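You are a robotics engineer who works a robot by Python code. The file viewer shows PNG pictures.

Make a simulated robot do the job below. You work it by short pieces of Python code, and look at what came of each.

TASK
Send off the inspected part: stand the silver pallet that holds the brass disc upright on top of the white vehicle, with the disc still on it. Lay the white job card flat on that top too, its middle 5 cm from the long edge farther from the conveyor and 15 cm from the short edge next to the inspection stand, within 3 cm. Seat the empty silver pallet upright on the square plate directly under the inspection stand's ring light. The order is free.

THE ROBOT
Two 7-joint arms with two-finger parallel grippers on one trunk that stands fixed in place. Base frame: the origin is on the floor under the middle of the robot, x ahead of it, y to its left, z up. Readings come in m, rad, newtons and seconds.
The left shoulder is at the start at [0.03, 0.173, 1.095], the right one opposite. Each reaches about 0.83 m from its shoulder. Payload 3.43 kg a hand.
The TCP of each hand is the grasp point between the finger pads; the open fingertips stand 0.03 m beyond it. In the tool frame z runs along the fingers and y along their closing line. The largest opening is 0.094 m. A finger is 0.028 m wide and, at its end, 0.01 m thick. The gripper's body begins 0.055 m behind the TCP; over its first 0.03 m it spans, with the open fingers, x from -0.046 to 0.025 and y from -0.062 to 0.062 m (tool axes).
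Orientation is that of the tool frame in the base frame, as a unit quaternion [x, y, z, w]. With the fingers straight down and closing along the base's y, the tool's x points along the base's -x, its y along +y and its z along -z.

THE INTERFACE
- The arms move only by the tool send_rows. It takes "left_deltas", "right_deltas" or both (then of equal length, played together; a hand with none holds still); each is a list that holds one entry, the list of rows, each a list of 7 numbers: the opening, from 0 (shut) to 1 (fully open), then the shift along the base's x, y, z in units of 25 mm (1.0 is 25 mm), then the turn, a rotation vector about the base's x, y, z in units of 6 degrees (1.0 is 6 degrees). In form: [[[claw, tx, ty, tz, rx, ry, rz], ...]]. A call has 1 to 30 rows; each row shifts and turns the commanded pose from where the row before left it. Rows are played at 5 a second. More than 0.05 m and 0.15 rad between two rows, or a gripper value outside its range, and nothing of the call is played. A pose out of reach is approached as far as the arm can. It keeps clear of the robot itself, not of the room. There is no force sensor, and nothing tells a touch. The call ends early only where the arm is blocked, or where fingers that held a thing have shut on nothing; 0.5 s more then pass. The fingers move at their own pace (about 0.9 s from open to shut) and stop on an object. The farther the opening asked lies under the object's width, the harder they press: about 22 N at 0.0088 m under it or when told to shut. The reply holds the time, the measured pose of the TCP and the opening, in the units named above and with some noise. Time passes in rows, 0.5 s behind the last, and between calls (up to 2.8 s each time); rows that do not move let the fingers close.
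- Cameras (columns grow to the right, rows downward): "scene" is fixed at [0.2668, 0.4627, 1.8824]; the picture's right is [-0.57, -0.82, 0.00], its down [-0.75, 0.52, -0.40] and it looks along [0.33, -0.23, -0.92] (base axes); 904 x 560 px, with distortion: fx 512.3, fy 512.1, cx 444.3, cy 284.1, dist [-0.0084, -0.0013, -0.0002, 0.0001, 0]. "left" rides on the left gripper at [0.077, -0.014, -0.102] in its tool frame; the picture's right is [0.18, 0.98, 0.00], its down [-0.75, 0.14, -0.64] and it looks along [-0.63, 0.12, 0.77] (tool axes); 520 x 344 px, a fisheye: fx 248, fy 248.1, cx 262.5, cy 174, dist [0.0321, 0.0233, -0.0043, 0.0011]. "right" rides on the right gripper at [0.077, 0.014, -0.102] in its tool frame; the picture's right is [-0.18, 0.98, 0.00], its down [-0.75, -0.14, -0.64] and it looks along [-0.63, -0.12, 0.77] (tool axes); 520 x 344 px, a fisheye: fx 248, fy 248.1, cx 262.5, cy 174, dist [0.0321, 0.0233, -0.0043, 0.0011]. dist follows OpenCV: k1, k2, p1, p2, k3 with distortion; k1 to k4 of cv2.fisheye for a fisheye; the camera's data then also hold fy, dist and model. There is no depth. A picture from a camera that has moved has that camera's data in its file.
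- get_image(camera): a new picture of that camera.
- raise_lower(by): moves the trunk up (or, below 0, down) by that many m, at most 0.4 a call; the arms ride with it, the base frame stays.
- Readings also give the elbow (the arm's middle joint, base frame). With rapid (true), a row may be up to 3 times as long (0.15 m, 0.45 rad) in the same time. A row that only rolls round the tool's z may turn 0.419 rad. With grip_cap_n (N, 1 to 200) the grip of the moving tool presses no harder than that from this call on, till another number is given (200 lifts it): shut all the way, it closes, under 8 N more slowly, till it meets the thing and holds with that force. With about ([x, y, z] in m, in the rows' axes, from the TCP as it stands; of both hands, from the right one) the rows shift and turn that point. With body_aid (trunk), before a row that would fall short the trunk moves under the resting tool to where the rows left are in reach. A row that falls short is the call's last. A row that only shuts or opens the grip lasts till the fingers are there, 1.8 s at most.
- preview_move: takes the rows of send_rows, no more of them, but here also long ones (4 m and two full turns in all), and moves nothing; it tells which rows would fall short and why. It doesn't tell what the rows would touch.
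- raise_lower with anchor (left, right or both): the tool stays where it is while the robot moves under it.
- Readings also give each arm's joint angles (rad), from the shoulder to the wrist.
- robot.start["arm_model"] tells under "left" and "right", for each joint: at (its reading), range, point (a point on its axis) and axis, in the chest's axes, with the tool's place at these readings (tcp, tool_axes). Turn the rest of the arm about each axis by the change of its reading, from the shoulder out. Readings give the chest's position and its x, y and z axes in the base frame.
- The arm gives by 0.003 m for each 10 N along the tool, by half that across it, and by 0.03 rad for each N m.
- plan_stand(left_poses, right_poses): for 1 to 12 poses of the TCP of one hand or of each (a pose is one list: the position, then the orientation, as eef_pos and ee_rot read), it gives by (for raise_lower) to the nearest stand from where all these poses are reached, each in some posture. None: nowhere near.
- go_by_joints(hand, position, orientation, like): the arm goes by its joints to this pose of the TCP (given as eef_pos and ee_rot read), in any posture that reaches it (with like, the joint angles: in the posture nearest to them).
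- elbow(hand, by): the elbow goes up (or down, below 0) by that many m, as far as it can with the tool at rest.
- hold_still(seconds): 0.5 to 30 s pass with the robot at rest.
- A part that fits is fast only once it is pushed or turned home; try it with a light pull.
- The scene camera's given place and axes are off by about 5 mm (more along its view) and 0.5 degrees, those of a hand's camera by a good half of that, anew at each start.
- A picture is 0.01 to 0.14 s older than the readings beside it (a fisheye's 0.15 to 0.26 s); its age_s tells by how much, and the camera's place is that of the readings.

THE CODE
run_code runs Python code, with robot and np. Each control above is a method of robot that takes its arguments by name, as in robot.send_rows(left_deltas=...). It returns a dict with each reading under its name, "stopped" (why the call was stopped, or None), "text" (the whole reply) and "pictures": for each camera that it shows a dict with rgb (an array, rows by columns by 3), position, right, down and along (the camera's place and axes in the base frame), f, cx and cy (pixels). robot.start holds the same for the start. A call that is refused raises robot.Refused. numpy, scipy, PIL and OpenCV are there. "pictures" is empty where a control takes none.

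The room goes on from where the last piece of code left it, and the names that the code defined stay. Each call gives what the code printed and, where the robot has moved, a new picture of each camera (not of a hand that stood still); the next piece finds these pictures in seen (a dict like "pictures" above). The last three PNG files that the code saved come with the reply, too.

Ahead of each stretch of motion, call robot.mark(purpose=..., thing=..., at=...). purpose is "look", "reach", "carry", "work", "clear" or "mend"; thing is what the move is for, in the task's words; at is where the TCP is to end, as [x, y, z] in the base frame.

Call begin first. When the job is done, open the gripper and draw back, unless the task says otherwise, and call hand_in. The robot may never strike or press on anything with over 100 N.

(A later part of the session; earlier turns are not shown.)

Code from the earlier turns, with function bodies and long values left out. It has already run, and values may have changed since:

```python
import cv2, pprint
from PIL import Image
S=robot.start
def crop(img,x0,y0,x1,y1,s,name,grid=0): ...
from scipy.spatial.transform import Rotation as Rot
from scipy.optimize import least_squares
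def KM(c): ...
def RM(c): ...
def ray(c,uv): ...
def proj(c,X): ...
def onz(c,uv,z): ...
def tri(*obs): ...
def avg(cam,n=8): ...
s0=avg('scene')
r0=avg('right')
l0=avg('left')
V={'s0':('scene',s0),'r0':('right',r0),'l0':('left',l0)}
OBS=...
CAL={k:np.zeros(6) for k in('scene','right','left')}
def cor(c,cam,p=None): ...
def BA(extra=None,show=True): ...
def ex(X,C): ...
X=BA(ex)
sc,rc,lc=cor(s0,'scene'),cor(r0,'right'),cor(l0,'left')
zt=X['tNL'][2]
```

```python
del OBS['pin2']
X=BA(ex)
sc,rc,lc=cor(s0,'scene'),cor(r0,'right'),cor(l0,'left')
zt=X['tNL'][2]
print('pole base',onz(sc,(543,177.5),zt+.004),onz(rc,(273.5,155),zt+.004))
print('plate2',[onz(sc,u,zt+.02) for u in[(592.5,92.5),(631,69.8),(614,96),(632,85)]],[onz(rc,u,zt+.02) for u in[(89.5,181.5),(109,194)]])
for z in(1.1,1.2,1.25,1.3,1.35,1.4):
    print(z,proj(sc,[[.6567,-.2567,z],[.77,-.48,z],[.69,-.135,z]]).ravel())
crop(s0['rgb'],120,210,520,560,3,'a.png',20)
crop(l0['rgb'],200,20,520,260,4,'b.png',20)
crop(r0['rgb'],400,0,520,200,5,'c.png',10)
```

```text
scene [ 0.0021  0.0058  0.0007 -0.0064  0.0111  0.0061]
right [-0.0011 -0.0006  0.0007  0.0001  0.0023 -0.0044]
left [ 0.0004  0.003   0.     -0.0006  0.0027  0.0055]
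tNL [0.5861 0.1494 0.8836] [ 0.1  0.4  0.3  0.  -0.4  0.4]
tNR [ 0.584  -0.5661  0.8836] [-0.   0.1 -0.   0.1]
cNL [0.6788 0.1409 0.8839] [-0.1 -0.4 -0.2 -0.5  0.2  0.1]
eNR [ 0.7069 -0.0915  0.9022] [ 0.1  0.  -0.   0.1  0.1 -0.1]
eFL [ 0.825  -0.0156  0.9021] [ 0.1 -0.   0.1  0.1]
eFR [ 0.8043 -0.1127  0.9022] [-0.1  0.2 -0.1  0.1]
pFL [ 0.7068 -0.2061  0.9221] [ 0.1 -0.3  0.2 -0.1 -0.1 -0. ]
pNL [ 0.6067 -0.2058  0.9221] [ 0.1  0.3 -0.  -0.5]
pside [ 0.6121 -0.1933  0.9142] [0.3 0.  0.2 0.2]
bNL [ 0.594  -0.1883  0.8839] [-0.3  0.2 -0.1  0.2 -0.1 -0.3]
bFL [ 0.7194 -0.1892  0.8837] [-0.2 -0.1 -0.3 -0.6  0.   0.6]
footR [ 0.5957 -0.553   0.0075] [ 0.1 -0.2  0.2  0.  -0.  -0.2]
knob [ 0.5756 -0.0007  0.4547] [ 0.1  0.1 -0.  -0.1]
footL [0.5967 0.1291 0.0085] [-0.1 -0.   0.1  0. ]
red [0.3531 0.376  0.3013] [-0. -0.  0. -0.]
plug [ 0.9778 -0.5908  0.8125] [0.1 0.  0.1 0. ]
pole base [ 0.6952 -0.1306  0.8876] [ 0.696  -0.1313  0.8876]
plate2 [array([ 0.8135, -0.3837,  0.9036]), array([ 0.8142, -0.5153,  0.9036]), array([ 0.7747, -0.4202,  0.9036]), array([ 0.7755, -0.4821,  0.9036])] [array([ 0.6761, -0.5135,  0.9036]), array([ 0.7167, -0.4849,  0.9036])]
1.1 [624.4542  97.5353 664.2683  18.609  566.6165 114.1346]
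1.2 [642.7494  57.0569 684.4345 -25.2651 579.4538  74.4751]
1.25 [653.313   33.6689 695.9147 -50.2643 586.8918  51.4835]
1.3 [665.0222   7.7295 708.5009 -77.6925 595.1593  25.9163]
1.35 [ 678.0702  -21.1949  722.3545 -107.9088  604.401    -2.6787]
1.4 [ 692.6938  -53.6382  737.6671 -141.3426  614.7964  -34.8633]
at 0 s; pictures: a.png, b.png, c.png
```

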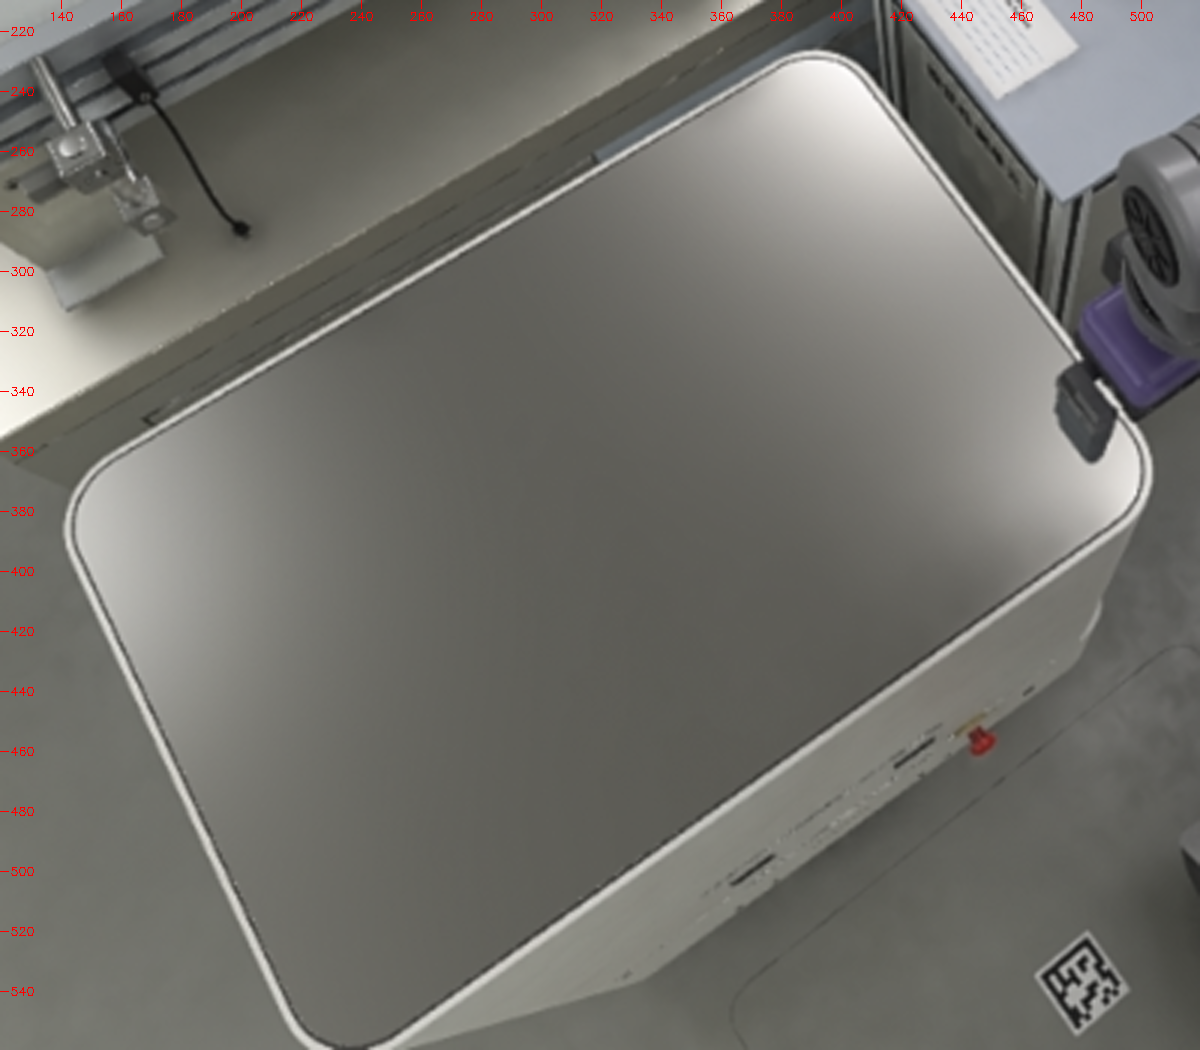

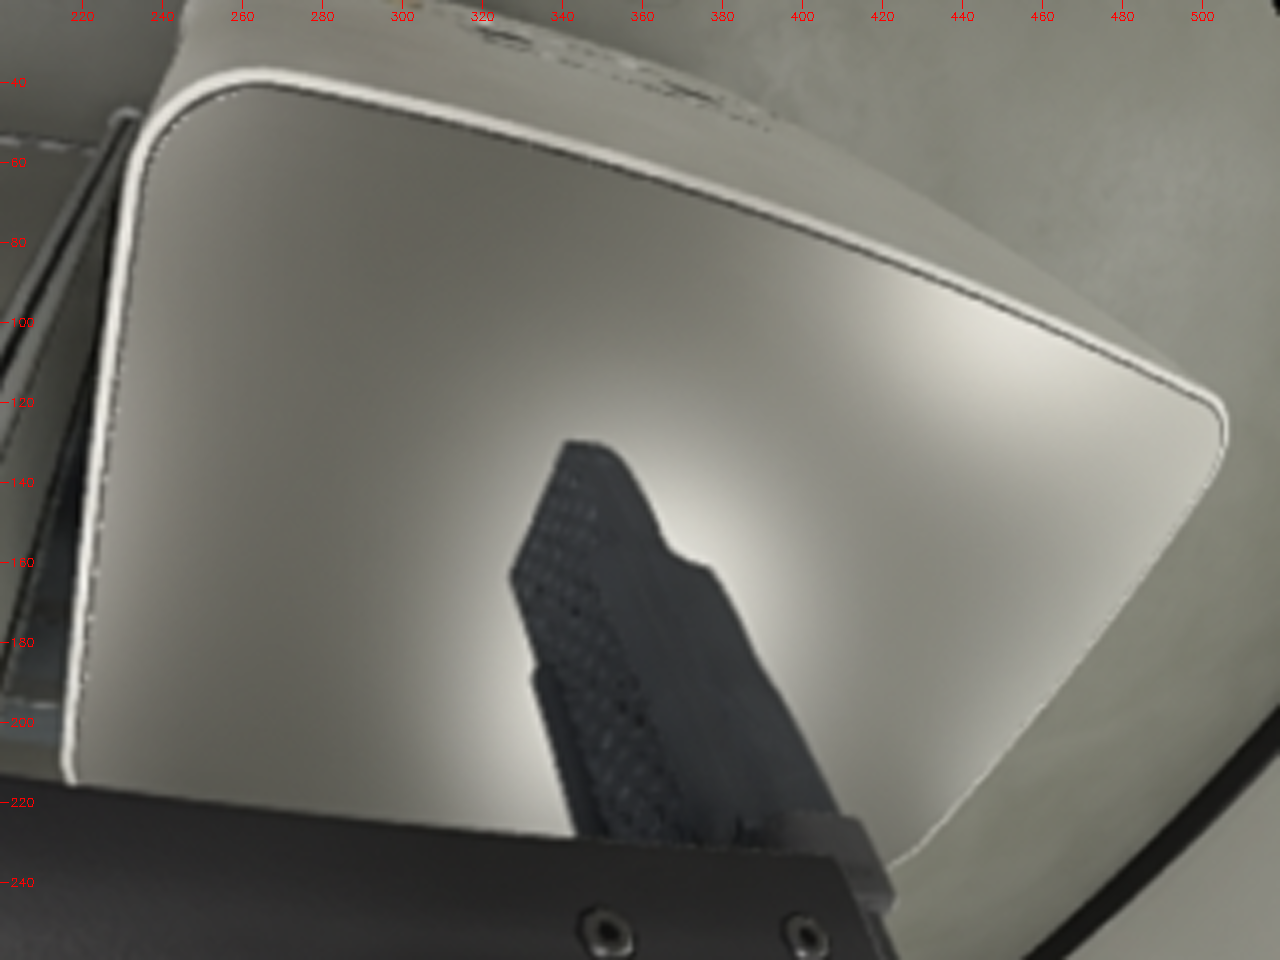

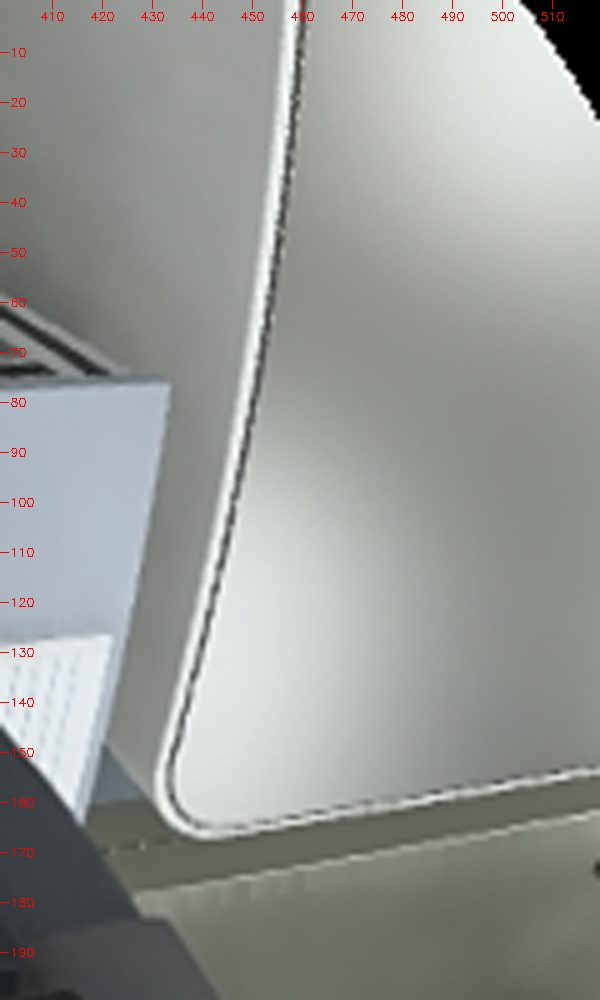

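```python
from scipy.ndimage import map_coordinates, gaussian_filter1d
def ridge(c,a,b,n=12,w=5,mode='bright'):
    g=c['rgb'].astype(float).mean(2);a=np.array(a,float);b=np.array(b,float)
    o,da=ray(c,a);_,db=ray(c,b);out=[]
    for t in np.linspace(0,1,n):
        p=proj(c,o+da*(1-t)+db*t)[0];p2=proj(c,o+da*(1-t-.01)+db*(t+.01))[0];d=(p2-p)/np.linalg.norm(p2-p);nn=np.array([-d[1],d[0]])
        s=np.arange(-w,w,.1);q=p+s[:,None]*nn;v=gaussian_filter1d(map_coordinates(g,[q[:,1],q[:,0]],order=3,mode='nearest'),8 if mode=='bright' else 3)
        i=np.argmax(v) if mode=='bright' else np.argmin(v) if mode=='dark' else np.argmax(abs(np.gradient(v)))
        out.append(q[i])
    return np.array(out)
E={'near':[(sc,ridge(sc,(486,386),(262,549))),(lc,ridge(lc,(275,39.5),(490,113)))],
'right':[(sc,ridge(sc,(413,241),(476,324))),(lc,ridge(lc,(231.5,66),(217,200))),(rc,ridge(rc,(457.5,5),(433,146)))],
'far':[(sc,ridge(sc,(165,355),(375,233))),(rc,ridge(rc,(450,165.5),(515,154.5)))],
'left':[(sc,ridge(sc,(147,402),(214,543)))]}
for z in(0.80,0.85,0.88,0.9,.92):
    print('z',z)
    for k in E:
        i=0 if k in('near','far') else 1
        print(k,[np.polyfit(np.array([onz(c,u,z) for u in U])[:,1-i]-(.45 if i==0 else .6),np.array([onz(c,u,z) for u in U])[:,i],1) for c,U in E[k]])
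```

```text
z 0.8
near [array([0.0028, 0.3876]), array([0.0189, 0.3928])]
right [array([0.0572, 0.19  ]), array([-0.0037,  0.1976]), array([0.0501, 0.2521])]
far [array([0.013 , 0.8397]), array([0.0876, 0.8582])]
left [array([-0.0051,  0.8526])]
z 0.85
near [array([0.0028, 0.3818]), array([0.0189, 0.3855])]
right [array([0.0572, 0.2036]), array([-0.0037,  0.2008]), array([0.0501, 0.2116])]
far [array([0.013 , 0.8129]), array([0.0876, 0.8167])]
left [array([-0.0051,  0.8345])]
z 0.88
near [array([0.0028, 0.3783]), array([0.0189, 0.3811])]
right [array([0.0572, 0.2117]), array([-0.0037,  0.2027]), array([0.0501, 0.1874])]
far [array([0.013 , 0.7968]), array([0.0876, 0.7918])]
left [array([-0.0051,  0.8237])]
z 0.9
near [array([0.0028, 0.3759]), array([0.0189, 0.3781])]
right [array([0.0572, 0.2171]), array([-0.0037,  0.204 ]), array([0.0501, 0.1712])]
far [array([0.013 , 0.7861]), array([0.0876, 0.7752])]
left [array([-0.0051,  0.8165])]
z 0.92
near [array([0.0028, 0.3736]), array([0.0189, 0.3752])]
right [array([0.0572, 0.2226]), array([-0.0037,  0.2052]), array([0.0501, 0.155 ])]
far [array([0.013 , 0.7754]), array([0.0876, 0.7586])]
left [array([-0.0051,  0.8092])]
at 0 s; pictures: none, as the robot has not moved
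```

```python
def ridge2(c,a,b,n=25,w=2.5):
    g=c['rgb'].astype(float).mean(2);o,da=ray(c,a);_,db=ray(c,b);out=[]
    for t in np.linspace(0,1,n):
        p=proj(c,o+da*(1-t)+db*t)[0];p2=proj(c,o+da*(1-t-.01)+db*(t+.01))[0];d=(p2-p)/np.linalg.norm(p2-p);nn=np.array([-d[1],d[0]])
        s=np.arange(-w-3,w+3,.1);q=p+s[:,None]*nn;v=gaussian_filter1d(map_coordinates(g,[q[:,1],q[:,0]],order=3,mode='nearest'),6,order=2)
        v[abs(s)>w]=-1e9;out.append(q[np.argmax(v)])
    return np.array(out)
E={'near':[(sc,ridge2(sc,(486,384),(262,547),w=1.8)),(lc,ridge2(lc,(275,41.2),(490,114.5),w=1.5))],
'right':[(sc,ridge2(sc,(412,242),(475,325),w=1.5)),(lc,ridge2(lc,(233.7,66),(218.5,200),w=1.5)),(rc,ridge2(rc,(459.8,5),(434.7,146),w=1.5))],
'far':[(sc,ridge2(sc,(165,357),(375,234.5),w=1.5)),(rc,ridge2(rc,(450,164.3),(515,153.8),w=1.5))],
'left':[(sc,ridge2(sc,(148.5,401),(215.5,542),w=1.5))]}
for z in(0.85,0.86,0.87):
    print('z',z)
    for k in E:
        i=0 if k in('near','far') else 1
        o=[]
        for c,U in E[k]:
            W=np.array([onz(c,u,z) for u in U]);t=W[:,1-i]-(.35 if i==0 else .6);p=np.polyfit(t,W[:,i],1);o.append((p,round(float(np.std(np.polyval(p,t)-W[:,i])),4)))
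        print(k,o)
def topview(c,z,x0,x1,y0,y1,res,name=None,step=.02):
    xs=np.arange(x1,x0,-res);ys=np.arange(y1,y0,-res);XX,YY=np.meshgrid(xs,ys,indexing='ij')
    U=proj(c,np.stack([XX.ravel(),YY.ravel(),np.full(XX.size,z)],1)).reshape(*XX.shape,2).astype(np.float32)
    a=cv2.remap(c['rgb'],U[...,0],U[...,1],cv2.INTER_CUBIC)
    for x in np.arange(np.ceil(x0/step)*step,x1,step):
        Y=int(round((x1-x)/res));cv2.line(a,(0,Y),(8,Y),(255,0,0));cv2.putText(a,'%.2f'%x,(10,Y+4),0,.4,(255,0,0))
    for y in np.arange(np.ceil(y0/step)*step,y1,step):
        Xx=int(round((y1-y)/res));cv2.line(a,(Xx,0),(Xx,8),(255,0,0));cv2.putText(a,'%.2f'%y,(Xx-15,20),0,.4,(255,0,0))
    if name: Image.fromarray(a).save(name)
    return a
def overlay(c,curves,box,s,name):
    x0,y0,x1,y1=box;a=crop(c['rgb'],x0,y0,x1,y1,s,name,10).copy()
    for cv in curves:
        U=(proj(c,cv)-[x0,y0]+.5)*s
        if len(U)==1: cv2.circle(a,tuple(U[0].astype(int).tolist()),3,(255,0,0),1)
        else: cv2.polylines(a,[U.round().astype(np.int32)],False,(255,0,0),1)
    Image.fromarray(a).save(name)
def circ(c,r,z): t=np.linspace(0,2*np.pi,60);return np.stack([c[0]+r*np.cos(t),c[1]+r*np.sin(t),np.full(60,z)],1)
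ce=(X['eNR']+X['eFL'])/2;print(ce)
print('top centre',tri((sc,(500,158.6)),(rc,(324.5,198.8))))
print('post tips',tri((sc,(516.5,160.5)),(rc,(311.5,196))),tri((sc,(494.7,167)),(rc,(344.5,193))))
overlay(sc,[circ(ce,.033,.902),circ(ce,.033,.937),circ(ce,.021,.952)],(455,135,545,205),12,'a.png')
overlay(rc,[circ(ce,.033,.902),circ(ce,.033,.937),circ(ce,.021,.952)],(280,145,370,220),12,'b.png')
cp=np.array([.6567,-.256])
overlay(lc,[circ(cp,.033,.922),circ(cp,.033,.957),circ(cp,.025,.982)],(0,125,90,205),12,'c.png')
```

```text
z 0.85
near [(array([-0.0049,  0.3879]), 0.0015), (array([0.0019, 0.3872]), 0.0001)]
right [(array([-0.004 ,  0.2042]), 0.0001), (array([-0.0021,  0.205 ]), 0.0004), (array([-0.0051,  0.2131]), 0.0003)]
far [(array([0.0027, 0.8103]), 0.0003), (array([-0.0042,  0.8137]), 0.0005)]
left [(array([-0.0045,  0.8309]), 0.0001)]
z 0.86
near [(array([-0.0049,  0.3867]), 0.0014), (array([0.0019, 0.3856]), 0.0001)]
right [(array([-0.004 ,  0.2067]), 0.0001), (array([-0.0021,  0.2055]), 0.0004), (array([-0.0051,  0.2047]), 0.0003)]
far [(array([0.0027, 0.805 ]), 0.0003), (array([-0.0042,  0.8042]), 0.0005)]
left [(array([-0.0045,  0.8273]), 0.0001)]
z 0.87
near [(array([-0.0049,  0.3855]), 0.0014), (array([0.0019, 0.384 ]), 0.0001)]
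right [(array([-0.004 ,  0.2092]), 0.0001), (array([-0.0021,  0.2061]), 0.0004), (array([-0.0051,  0.1964]), 0.0003)]
far [(array([0.0027, 0.7996]), 0.0003), (array([-0.0042,  0.7947]), 0.0005)]
left [(array([-0.0045,  0.8237]), 0.0001)]
[ 0.7659 -0.0536  0.9021]
top centre (array([ 0.7681, -0.0541,  0.937 ]), [0.0001, 0.0001])
post tips (array([ 0.7392, -0.0765,  0.95  ]), [0.0033, 0.0033]) (array([ 0.7487, -0.0228,  0.9501]), [0.0011, 0.0011])
at 0 s; pictures: a.png, b.png, c.png
```

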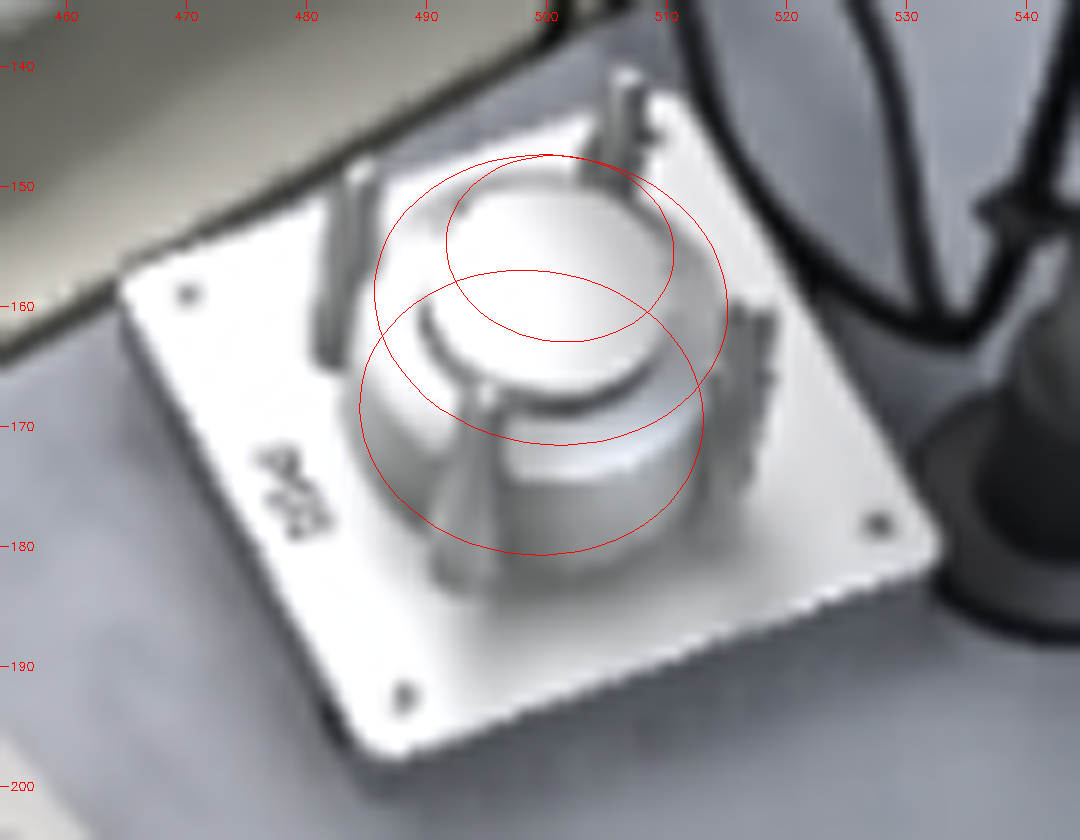

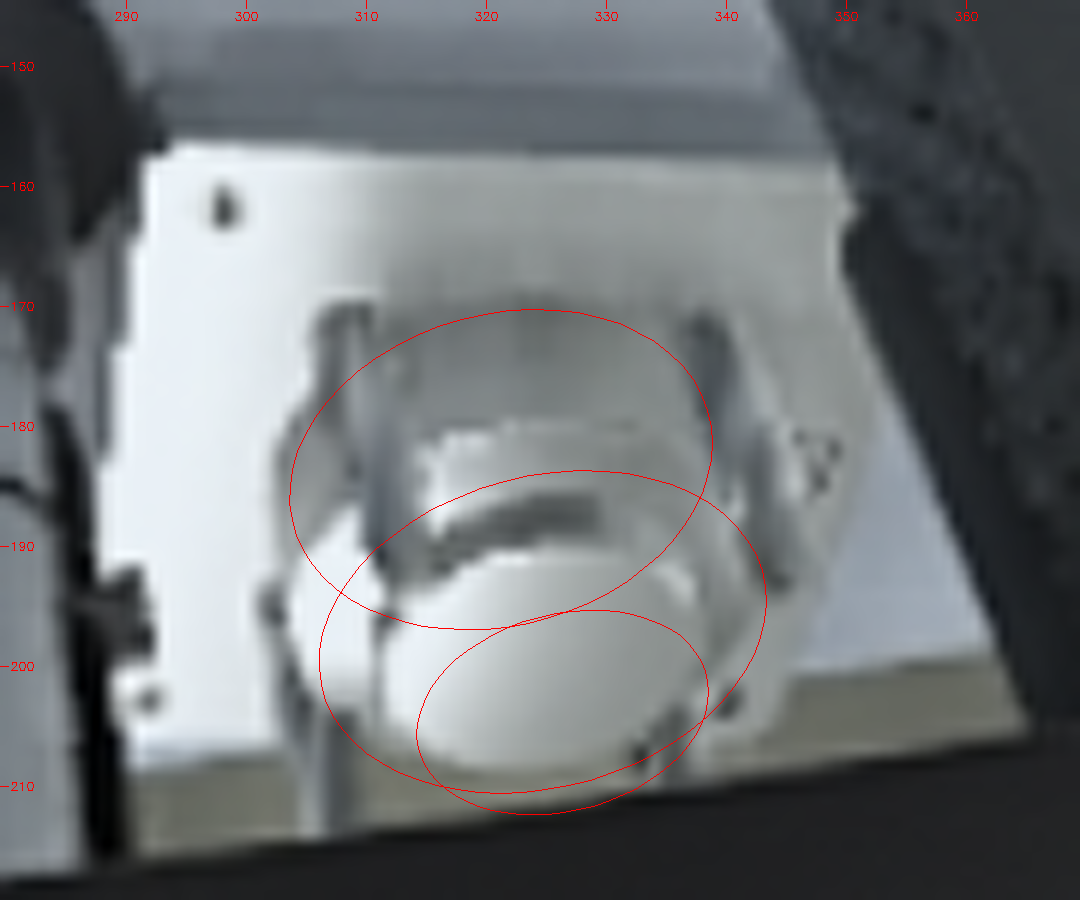

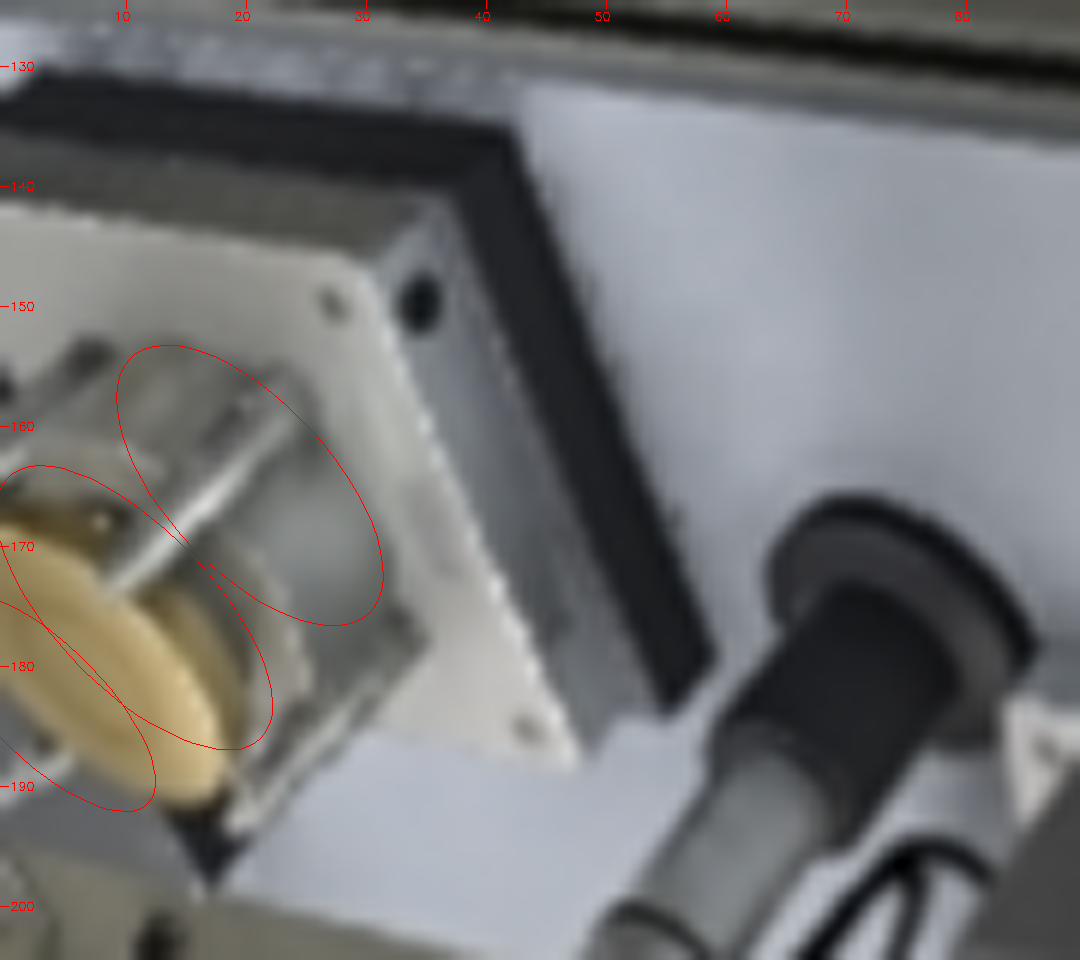

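```python
AM=S['arm_model'];R0=np.diag([-1.,1,-1])
def fk(h,q,cz=1.0954):
    m=AM[h];R=np.eye(3);t=np.zeros(3);pts=[]
    for i in range(7):
        p=np.array(m['point'][i]);a=np.array(m['axis'][i]);a/=np.linalg.norm(a)
        pts.append(R@p+t);Ri=Rot.from_rotvec(a*(q[i]-m['at'][i])).as_matrix()
        t=R@(p-Ri@p)+t;R=R@Ri
    off=np.array([0.0002,0.0005,cz])
    return R@np.array(m['tcp'])+t+off,R@np.array(m['tool_axes']).T,np.array(pts)+off
def ik(h,p,R,q0,cz=1.0954):
    lo,hi=np.array(AM[h]['range']).T
    def f(q):
        a,B,_=fk(h,q,cz);return np.concatenate([(a-p)*100,Rot.from_matrix(B@R.T).as_rotvec()*30,(q-q0)*.05])
    s=least_squares(f,np.clip(q0,lo+.03,hi-.03),bounds=(lo+.02,hi-.02));a,B,pts=fk(h,s.x,cz)
    return s.x,np.linalg.norm(a-p),pts
def ori(tilt,yaw=0,roll=0):
    return Rot.from_euler('z',yaw,degrees=True).as_matrix()@Rot.from_euler('y',-tilt,degrees=True).as_matrix()@R0@Rot.from_euler('z',roll,degrees=True).as_matrix()
def quat(R): return Rot.from_matrix(R).as_quat().tolist()
qL=np.array(S['left_joint angles']);qR=np.array(S['right_joint angles'])
for e in(.035,.2,.4,.6,.8,1.0):
    q=qR.copy();q[3]=e;pts=fk('right',q)[2];print(e,np.linalg.norm(pts[5]-pts[1]))
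# finger geometry
def intool(c,st,h,uv,y):
    R=Rot.from_quat(st[h+'_ee_rot']).as_matrix();p=np.array(st[h+'_eef_pos']);o,d=ray(c,uv);o=R.T@(o-p);d=R.T@d;return o+d*(y-o[1])/d[1]
print('L',[intool(lc,S,'left',u,.047) for u in[(341,129.5),(327,163)]],[intool(lc,S,'left',u,-.047) for u in[(181.3,103),(181,142)]])
print('R',[intool(rc,S,'right',u,.047) for u in[(342.3,103),(342.5,142.5)]],[intool(rc,S,'right',u,-.047) for u in[(182.5,128.7),(196.5,162.5)]])
for h,p,R in[('left',[.72,.103,.915],ori(35)),('left',[.71,.103,.915],ori(30)),('left',[.60,.103,.915],ori(35)),('left',[.535,.103,.884],ori(90,0,90)),('left',[.535,.103,.884],ori(90,0,-90)),('left',[.345,.353,.86],ori(90,0,90)),('left',[.345,.353,.86],ori(90,0,-90)),
 ('right',[.648,-.256,.956],ori(45)),('right',[.757,-.052,.936],ori(45,-12)),('right',[.757,-.052,.936],ori(50,-12)),('right',[.59,.29,.91],ori(45,40)),('right',[.59,.30,.91],ori(50,40))]:
    q,e,pts=ik(h,np.array(p),R,qL if h=='left' else qR);print(h,p,'camdir',R[:,0].round(2),q.round(2),round(e,4),'elbow',pts[3].round(2),'wrist',pts[5].round(3))
```

```text
0.035 0.6211633481221317
0.2 0.6240102411239751
0.4 0.6217794785013169
0.6 0.6133460343353819
0.8 0.5987945911249789
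1.0 0.578271320945914
L [array([0.0133, 0.047 , 0.0302]), array([-0.0137,  0.047 ,  0.0303])] [array([ 0.0211, -0.047 ,  0.0144]), array([-0.003 , -0.047 ,  0.0141])]
R [array([0.0211, 0.047 , 0.0207]), array([-0.0047,  0.047 ,  0.0208])] [array([ 0.0179, -0.047 ,  0.0285]), array([-0.0085, -0.047 ,  0.0284])]
left [0.72, 0.103, 0.915] camdir [-0.82  0.   -0.57] [-0.19  1.15 -0.17  1.01 -0.54  0.45  0.48] 0.0 elbow [0.33 0.16 1.21] wrist [0.602 0.103 1.083]
left [0.71, 0.103, 0.915] camdir [-0.87  0.   -0.5 ] [-0.16  1.15 -0.1   0.97 -0.53  0.58  0.43] 0.0 elbow [0.34 0.17 1.2 ] wrist [0.607 0.103 1.093]
left [0.6, 0.103, 0.915] camdir [-0.82  0.   -0.57] [-0.54  0.92 -0.57  1.72 -0.22  0.04  0.41] 0.0 elbow [0.28 0.11 1.3 ] wrist [0.482 0.103 1.083]
left [0.535, 0.103, 0.884] camdir [-0.  1. -0.] [-0.44  1.33 -0.44  2.09 -2.84  1.67  1.7 ] 0.0 elbow [0.33 0.07 1.18] wrist [0.33  0.103 0.884]
left [0.535, 0.103, 0.884] camdir [-0. -1. -0.] [ 0.61  1.39  0.56  2.09 -0.42 -1.6   0.6 ] 0.0 elbow [0.31 0.34 1.06] wrist [0.33  0.103 0.884]
left [0.345, 0.353, 0.86] camdir [-0.  1. -0.] [ 1.24  1.02  0.09  2.31 -1.19 -1.57 -2.12] 0.0 elbow [0.13 0.48 1.13] wrist [0.14  0.353 0.86 ]
left [0.345, 0.353, 0.86] camdir [-0. -1. -0.] [-1.08 -1.45 -2.27  2.31 -1.43 -0.67  0.76] 0.0 elbow [-0.1   0.46  1.01] wrist [0.14  0.353 0.86 ]
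right [0.648, -0.256, 0.956] camdir [-0.71  0.   -0.71] [-0.04  0.75 -0.29  1.62 -0.46 -0.04  0.23] 0.0 elbow [ 0.28 -0.25  1.3 ] wrist [ 0.503 -0.256  1.101]
right [0.757, -0.052, 0.936] camdir [-0.69  0.15 -0.71] [-0.34  1.34 -0.32  0.73 -0.7   0.54  0.95] 0.0 elbow [ 0.34 -0.1   1.17] wrist [ 0.615 -0.022  1.081]
right [0.757, -0.052, 0.936] camdir [-0.63  0.13 -0.77] [-0.44  1.35 -0.54  0.85 -0.66  0.38  1.08] 0.0 elbow [ 0.33 -0.07  1.17] wrist [ 0.603 -0.019  1.068]
right [0.59, 0.29, 0.91] camdir [-0.54 -0.45 -0.71] [-0.66  1.4  -0.05  0.96 -0.63  0.25  0.43] 0.0 elbow [0.29 0.01 1.18] wrist [0.479 0.197 1.055]
right [0.59, 0.3, 0.91] camdir [-0.49 -0.41 -0.77] [-0.74  1.41 -0.2   1.   -0.49  0.09  0.43] 0.0 elbow [0.27 0.02 1.18] wrist [0.47  0.199 1.042]
at 0 s; pictures: none, as the robot has not moved
```

```python
def patches(items,name,r=9,s=14,cols=4):
    ts=[]
    for c,uv in items:
        M=np.array([[1/s,0,uv[0]-r],[0,1/s,uv[1]-r]]);a=cv2.warpAffine(c['rgb'],M,(2*r*s+1,2*r*s+1),flags=cv2.INTER_CUBIC|cv2.WARP_INVERSE_MAP).astype(float)
        a=((a-a.min())/(a.max()-a.min()+1e-6)*255).astype(np.uint8);m=r*s
        for k in range(-r,r+1):
            cv2.circle(a,(m+k*s,m),1,(255,0,0),-1);cv2.circle(a,(m,m+k*s),1,(255,0,0),-1)
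        cv2.putText(a,'%.1f,%.1f'%tuple(uv),(2,12),0,.45,(255,255,0));ts.append(a)
    while len(ts)%cols: ts.append(ts[0]*0)
    Image.fromarray(np.vstack([np.hstack(ts[i:i+cols]) for i in range(0,len(ts),cols)])).save(name)
def dark(c,uv,sg=1.5,w=3):
    from scipy.ndimage import gaussian_laplace
    g=gaussian_laplace(c['rgb'].astype(float).mean(2),sg);d=np.arange(-w,w,.1);A,B=np.meshgrid(d+uv[0],d+uv[1]);v=map_coordinates(g,[B,A],order=3);i=np.argmax(v);return (round(A.ravel()[i],1),round(B.ravel()[i],1))
GR=[dark(r0,u,2.2,2) for u in[(122,253),(173,252),(336,237),(403,225)]]+[(182.5,128.7),(196.5,162.5),(342.3,103),(342.5,142.5)]
GL=[dark(l0,u,2.2,2) for u in[(122.6,225.5),(189,237),(351,253),(401,254)]]+[(181.3,103),(181,142),(341,129.5),(327,163)]
print(GR,GL)
patches([(r0,u) for u in GR]+[(l0,u) for u in GL],'a.png')
```

```text
[(np.float64(121.8), np.float64(252.5)), (np.float64(172.5), np.float64(251.3)), (np.float64(336.2), np.float64(236.2)), (np.float64(403.3), np.float64(224.9)), (182.5, 128.7), (196.5, 162.5), (342.3, 103), (342.5, 142.5)] [(np.float64(122.4), np.float64(226.0)), (np.float64(189.2), np.float64(237.9)), (np.float64(351.9), np.float64(253.0)), (np.float64(401.8), np.float64(254.0)), (181.3, 103), (181, 142), (341, 129.5), (327, 163)]
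at 0 s; pictures: a.png
```

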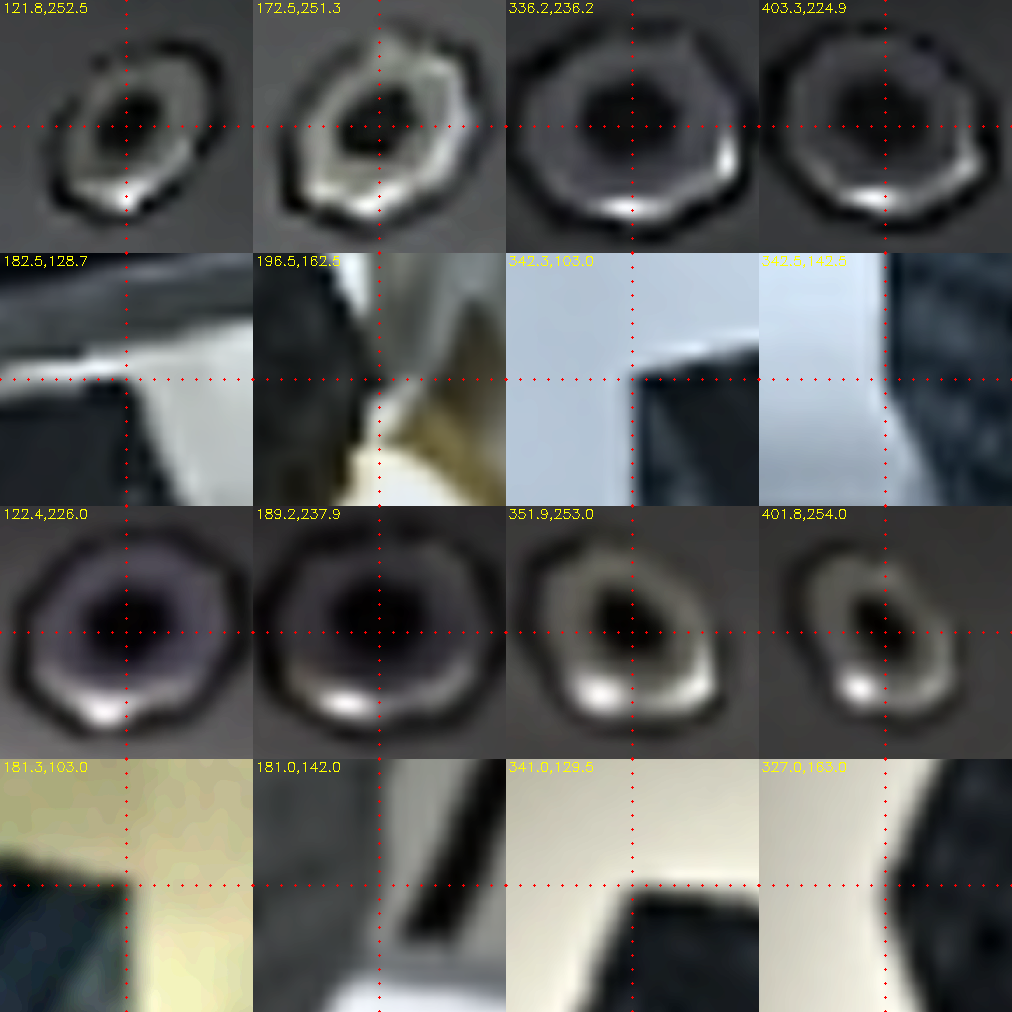

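```python
GR[7]=(342.3,143);GL[5]=(180.8,143.3);GL[7]=(326.5,163.7);GL[4]=(181.6,102.8)
TP={'left':(np.array(S['left_eef_pos']),Rot.from_quat(S['left_ee_rot']).as_matrix()),'right':(np.array(S['right_eef_pos']),Rot.from_quat(S['right_ee_rot']).as_matrix())}
def gpts(g):
    sx,sz,y1,y2,fy,fw,fz,sz2=g
    return np.array([[sx,-y2,sz2],[sx,-y1,sz],[sx,y1,sz],[sx,y2,sz2],[fw,-fy,fz],[-fw,-fy,fz],[fw,fy,fz],[-fw,fy,fz]])
G0=np.array([.025,-.06,.02,.038,.05,.014,.03,-.06])
def BA(extra=None,show=True):
    global G
    names=list(OBS);cams=['scene','right','left']
    x0=np.concatenate([np.zeros(18),G0]+[tri(*[(V[v][1],uv) for v,uv in OBS[n].items()])[0] for n in names])
    sig=np.array([.005,.005,.008]+[.0087]*3+([.003]*3+[.005]*3)*2)
    def f(x,det=False):
        C={v:cor(c,cam,x[6*cams.index(cam):][:6]) for v,(cam,c) in V.items()};g=x[18:26]
        X=dict(zip(names,x[26:].reshape(-1,3)));r=[x[:18]/sig,(g-G0)/np.array([.002,.02,.02,.02,.003,.0005,.001,.02])]
        for h,v,GG in(('left','l0',GL),('right','r0',GR)):
            e=proj(C[v],gpts(g)@TP[h][1].T+TP[h][0])-np.array(GG);r.append(e.ravel()/.8)
            if det: print(h,e.ravel().round(1),'cam in tool',TP[h][1].T@(C[v]['position']-TP[h][0]))
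        for n in names:
            e=[(proj(C[v],X[n])[0]-uv) for v,uv in OBS[n].items()]
            if det: print(n,X[n],np.round(np.ravel(e),1))
            r+= [a/0.5 for a in e]
        if extra: r.append(np.array(extra(X,C)))
        return np.concatenate(r)
    s=least_squares(f,x0,loss='soft_l1',f_scale=2,x_scale=0.01);G=s.x[18:26];print('G',G)
    for i,k in enumerate(cams): CAL[k]=s.x[6*i:6*i+6]; print(k,CAL[k])
    if show:f(s.x,True)
    return dict(zip(names,s.x[26:].reshape(-1,3)))
X=BA(ex)
sc,rc,lc=cor(s0,'scene'),cor(r0,'right'),cor(l0,'left');zt=X['tNL'][2]
print('card',[onz(sc,u,zt) for u in[(451.9,243.1),(479.4,225.1),(446.9,186.2),(419.6,202.5)]])
def vfit():
    def f(p):
        r=[]
        for j,k in enumerate(E):
            i=0 if k in('near','far') else 1
            for c,U in E[k]:
                W=np.array([onz(c,u,p[0]) for u in U]);r.append(W[:,i]-p[1+j]-p[5]*(W[:,1-i]-.4)*(1 if i else -1))
        return np.concatenate(r)*1000
    s=least_squares(f,[.86,.386,.206,.805,.827,0],loss='soft_l1');print('vehicle',s.x,np.std(s.fun))
vfit()
```

```text
G [ 0.0248 -0.066   0.0222  0.0405  0.0491  0.014   0.0302 -0.066 ]
scene [ 0.0008  0.0072 -0.0045 -0.0053  0.0093  0.0025]
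right [-0.002   0.002   0.0014  0.0004  0.0064 -0.0079]
left [ 0.0023  0.0026 -0.0001 -0.0024  0.0042  0.0021]
left [-0.2 -0.1  0.2 -0.2 -0.   0.1 -0.2  0.2  0.  -0.   0.5 -1.1  0.2  0.1  0.   0.6] cam in tool [ 0.078  -0.0138 -0.1014]
right [ 0.   0.3 -0.2  0.3 -0.  -0.1 -0.2 -0.3  0.1  0.1  0.4  1.2  0.1 -0.1  0.1 -0.6] cam in tool [ 0.0775  0.0129 -0.1017]
tNL [0.5882 0.1514 0.8818] [ 0.1  0.6  0.2  0.  -0.4  0.5]
tNR [ 0.5894 -0.5694  0.8818] [-0.  0. -0.  0.]
cNL [0.6816 0.1431 0.8822] [-0.2 -0.3 -0.3 -0.5  0.2  0.2]
eNR [ 0.7109 -0.0909  0.9007] [ 0.1  0.   0.   0.1  0.1 -0. ]
eFL [ 0.8296 -0.014   0.9007] [0.1 0.  0.1 0.1]
eFR [ 0.8091 -0.1118  0.9007] [-0.1  0.2 -0.1  0.1]
pFL [ 0.7116 -0.2066  0.9204] [ 0.1 -0.3  0.1 -0.2 -0.1  0. ]
pNL [ 0.6107 -0.2068  0.9204] [ 0.1  0.2 -0.1 -0.3]
pside [ 0.616  -0.1942  0.9122] [0.4 0.1 0.3 0.2]
bNL [ 0.5978 -0.1891  0.882 ] [-0.3  0.2 -0.1  0.1 -0.1 -0.2]
bFL [ 0.7241 -0.1893  0.882 ] [-0.2 -0.2 -0.3 -0.7  0.1  0.6]
footR [ 0.6005 -0.5525  0.0071] [ 0.1 -0.1  0.3  0.  -0.1 -0.2]
knob [0.5782 0.0002 0.451 ] [ 0.1  0.2 -0.1 -0.2]
footL [0.5983 0.1305 0.0081] [ 0.   0.1 -0.  -0.1]
red [0.3537 0.378  0.2963] [-0.  -0.   0.  -0.1]
plug [ 0.9853 -0.592   0.8115] [0.1 0.  0.1 0.1]
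card [array([0.6809, 0.1431, 0.8818]), array([0.683 , 0.0661, 0.8818]), array([0.8093, 0.0666, 0.8818]), array([0.8085, 0.1434, 0.8818])]
vehicle [ 0.8584  0.3858  0.2063  0.8059  0.8282 -0.0016] 0.7494870750810011
at 0 s; pictures: none, as the robot has not moved
```

```python
from scipy.spatial.transform import Slerp
from scipy.interpolate import PchipInterpolator
CMD={h:[np.array(S[h+'_eef_pos']),Rot.from_quat(S[h+'_ee_rot']).as_matrix(),1.0] for h in('left','right')}
ST=dict(S)
def mkrows(start,wps,v=.035,w=.12,nmin=3):
    W=[start]+[[np.array(p,float),R,o] for p,R,o in wps]
    Rs=Rot.from_matrix([a[1] for a in W]);Ps=np.array([a[0] for a in W]);Os=[a[2] for a in W]
    d=[max(np.linalg.norm(Ps[i+1]-Ps[i])/v,(Rs[i+1]*Rs[i].inv()).magnitude()/w,1e-3) for i in range(len(W)-1)]
    T=np.r_[0,np.cumsum(d)];n=max(nmin,int(np.ceil(T[-1]+2)))
    sp=np.minimum(np.minimum(np.arange(1,n+1),np.arange(n,0,-1)),3.);t=np.r_[0,np.cumsum(sp)]/sp.sum()*T[-1];t[-1]=T[-1]
    p=PchipInterpolator(T,Ps)(t);r=Slerp(T,Rs)(t);o=np.interp(t,T,Os)
    return [[float(o[i+1])]+((p[i+1]-p[i])/.025).tolist()+((r[i+1]*r[i].inv()).as_rotvec()/np.radians(6)).tolist() for i in range(n)],W[-1]
def report(h,r):
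    ST.update({k:v for k,v in r.items() if k!='pictures'})
    p=np.array(r[h+'_eef_pos']);R=Rot.from_quat(r[h+'_ee_rot'])
    print(h,'t',r['clock'],'stopped',r['stopped'],'pos',p,'err mm',((p-CMD[h][0])*1000).round(1),'rot err deg',np.degrees((R*Rot.from_matrix(CMD[h][1]).inv()).as_rotvec()).round(2),'open',r[h+'_opening'],'q',r[h+'_joint angles'],'elbow',r[h+'_elbow'],'chest',r.get('chest position'))
def move(h,wps,v=.035,w=.12,nmin=3,**kw):
    rows,end=mkrows(CMD[h],wps,v,w,nmin)
    for i in range(0,len(rows),30):
        r=robot.send_rows(**{h+'_deltas':[rows[i:i+30]]},**kw)
        if r['stopped']: print(r['text']);break
    CMD[h]=end;report(h,r);return r
def grip(h,o,n=1,**kw):
    r=robot.send_rows(**{h+'_deltas':[[[o,0,0,0,0,0,0]]*n]},**kw);CMD[h][2]=o;report(h,r);return r
def prev(h,wps):
    W=[CMD[h]]+[[np.array(p,float),R,o] for p,R,o in wps]
    rows=[[b[2]]+((b[0]-a[0])/.025).tolist()+(Rot.from_matrix(b[1]@a[1].T).as_rotvec()/np.radians(6)).tolist() for a,b in zip(W,W[1:])]
    r=robot.preview_move(**{h+'_deltas':[rows]});print(r['text']);return r
def sim(h,wps,start=None,q=None,every=3):
    start=start or CMD[h];rows,_=mkrows(start,wps);p=start[0].copy();R=start[1];q=np.array(ST[h+'_joint angles']) if q is None else q
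    for i,r in enumerate(rows):
        p=p+np.array(r[1:4])*.025;R=Rot.from_rotvec(np.array(r[4:])*np.radians(6)).as_matrix()@R
        q,e,pts=ik(h,p,R,q,ST['chest position'][2])
        if i%every==0 or i==len(rows)-1: print(i,p.round(3),q.round(2),round(e,4),'el',pts[3].round(2),'wr',pts[5].round(3))
    return q
for roll in(-90,90):
    H=ori(90,0,roll)
    W=[([.736,.105,.945],ori(35),.35),([.736,.105,.915],ori(35),.35),([.60,.105,.915],ori(35),.35),([.56,.105,.95],ori(40),.35),([.49,.105,.883],H,.35),([.54,.105,.883],H,.35),([.52,.105,.91],H,0),([.34,.15,.91],H,0),([.345,.353,.89],H,0),([.345,.353,.86],H,0),([.30,.353,.86],H,0.3)]
    r=prev('left',W);sim('left',W,every=5)
print({k:v for k,v in r.items() if k!='text'})
```

```text
left hand would fall short: row 8, 9, 10, 11 (row 8: joint 4, 6 at its end (1 is at the shoulder); short by 0.058 m and 0.0 rad; another posture of the arm reaches the last pose; with body_aid the robot looks for a place from which the rows are in reach)
0 [0.419 0.235 1.138] [-0.04  0.18  0.04  1.7  -0.37  1.29  0.18] 0.0 el [0.12 0.28 1.39] wr [0.416 0.235 1.343]
5 [0.62  0.152 1.095] [-0.14  0.76  0.05  1.04 -0.45  1.17  0.26] 0.0 el [0.27 0.21 1.3 ] wr [0.568 0.152 1.293]
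10 [0.727 0.109 0.991] [-0.14  1.14  0.01  0.73 -0.52  0.84  0.32] 0.0 el [0.33 0.17 1.21] wr [0.626 0.109 1.17 ]
15 [0.671 0.105 0.915] [-0.29  1.01 -0.29  1.36 -0.62  0.28  0.65] 0.0 el [0.31 0.15 1.25] wr [0.553 0.105 1.083]
20 [0.544 0.105 0.947] [-0.79  0.84 -0.82  2.09 -0.39 -0.36  0.81] 0.0 el [0.23 0.09 1.34] wr [0.4   0.12  1.092]
25 [0.51  0.105 0.921] [-0.62  0.93 -0.67  2.32 -0.14 -1.04  1.02] 0.0 el [0.27 0.1  1.3 ] wr [0.331 0.142 1.014]
30 [0.493 0.105 0.891] [-0.37  1.17 -0.41  2.31  0.07 -1.64  1.32] 0.0 el [0.32 0.11 1.22] wr [0.292 0.129 0.923]
35 [0.534 0.105 0.895] [-0.25  1.22 -0.26  2.12  0.16 -1.72  1.49] 0.0 el [0.34 0.14 1.19] wr [0.329 0.105 0.895]
40 [0.35  0.138 0.91 ] [-0.85  1.75 -0.53  2.55  0.91 -1.99  2.45] 0.022 el [ 0.25 -0.06  1.09] wr [0.157 0.133 0.882]
45 [0.344 0.312 0.901] [-0.51  2.04 -1.09  2.53  0.73 -1.99  2.95] 0.0289 el [0.29 0.02 0.98] wr [0.166 0.278 0.907]
50 [0.3   0.353 0.86 ] [-0.36  2.04 -1.05  2.44  0.73 -1.99  2.87] 0.0561 el [0.3  0.05 0.97] wr [0.152 0.296 0.874]
left hand would fall short: row 8, 9, 10, 11 (row 8: joint 4 at its end (1 is at the shoulder); short by 0.058 m and 0.0 rad; another posture of the arm reaches the last pose; with body_aid the robot looks for a place from which the rows are in reach)
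0 [0.419 0.235 1.138] [-0.04  0.18  0.04  1.7  -0.37  1.29  0.18] 0.0 el [0.12 0.28 1.39] wr [0.416 0.235 1.343]
5 [0.62  0.152 1.095] [-0.14  0.76  0.05  1.04 -0.45  1.17  0.26] 0.0 el [0.27 0.21 1.3 ] wr [0.568 0.152 1.293]
10 [0.727 0.109 0.991] [-0.14  1.14  0.01  0.73 -0.52  0.84  0.32] 0.0 el [0.33 0.17 1.21] wr [0.626 0.109 1.17 ]
15 [0.671 0.105 0.915] [-0.29  1.01 -0.29  1.36 -0.62  0.28  0.65] 0.0 el [0.31 0.15 1.25] wr [0.553 0.105 1.083]
20 [0.544 0.105 0.947] [-0.99  1.02 -1.01  2.07 -0.41 -0.29  0.7 ] 0.0 el [0.21 0.02 1.31] wr [0.4   0.09  1.092]
25 [0.51  0.105 0.921] [-1.29  1.64 -1.21  2.26 -0.03 -0.65  0.51] 0.0 el [ 0.15 -0.12  1.16] wr [0.331 0.068 1.014]
30 [0.493 0.105 0.891] [-1.37  2.04 -1.07  2.27  0.56 -0.86 -0.01] 0.0 el [ 0.12 -0.13  1.04] wr [0.292 0.081 0.923]
35 [0.534 0.105 0.895] [-1.15  2.01 -1.1   2.12  0.69 -1.12 -0.49] 0.0 el [ 0.17 -0.11  1.04] wr [0.329 0.105 0.895]
40 [0.35  0.138 0.91 ] [-1.31  2.04 -0.6   2.55  1.09 -1.52 -0.39] 0.022 el [ 0.12 -0.13  1.02] wr [0.157 0.133 0.882]
45 [0.344 0.312 0.901] [-0.51  2.04 -1.09  2.53  0.73 -1.99 -0.19] 0.0289 el [0.29 0.02 0.98] wr [0.166 0.278 0.907]
50 [0.3   0.353 0.86 ] [-0.36  2.04 -1.05  2.44  0.73 -1.99 -0.28] 0.0561 el [0.3  0.05 0.97] wr [0.152 0.296 0.874]
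{'stopped': None, 'left hand would fall short': 'row 8, 9, 10, 11 (row 8: joint 4 at its end (1 is at the shoulder); short by 0.058 m and 0.0 rad; another posture of the arm reaches the last pose; with body_aid the robot looks for a place from which the rows are in reach)', 'pictures': {}}
at 0 s; pictures: scene
```

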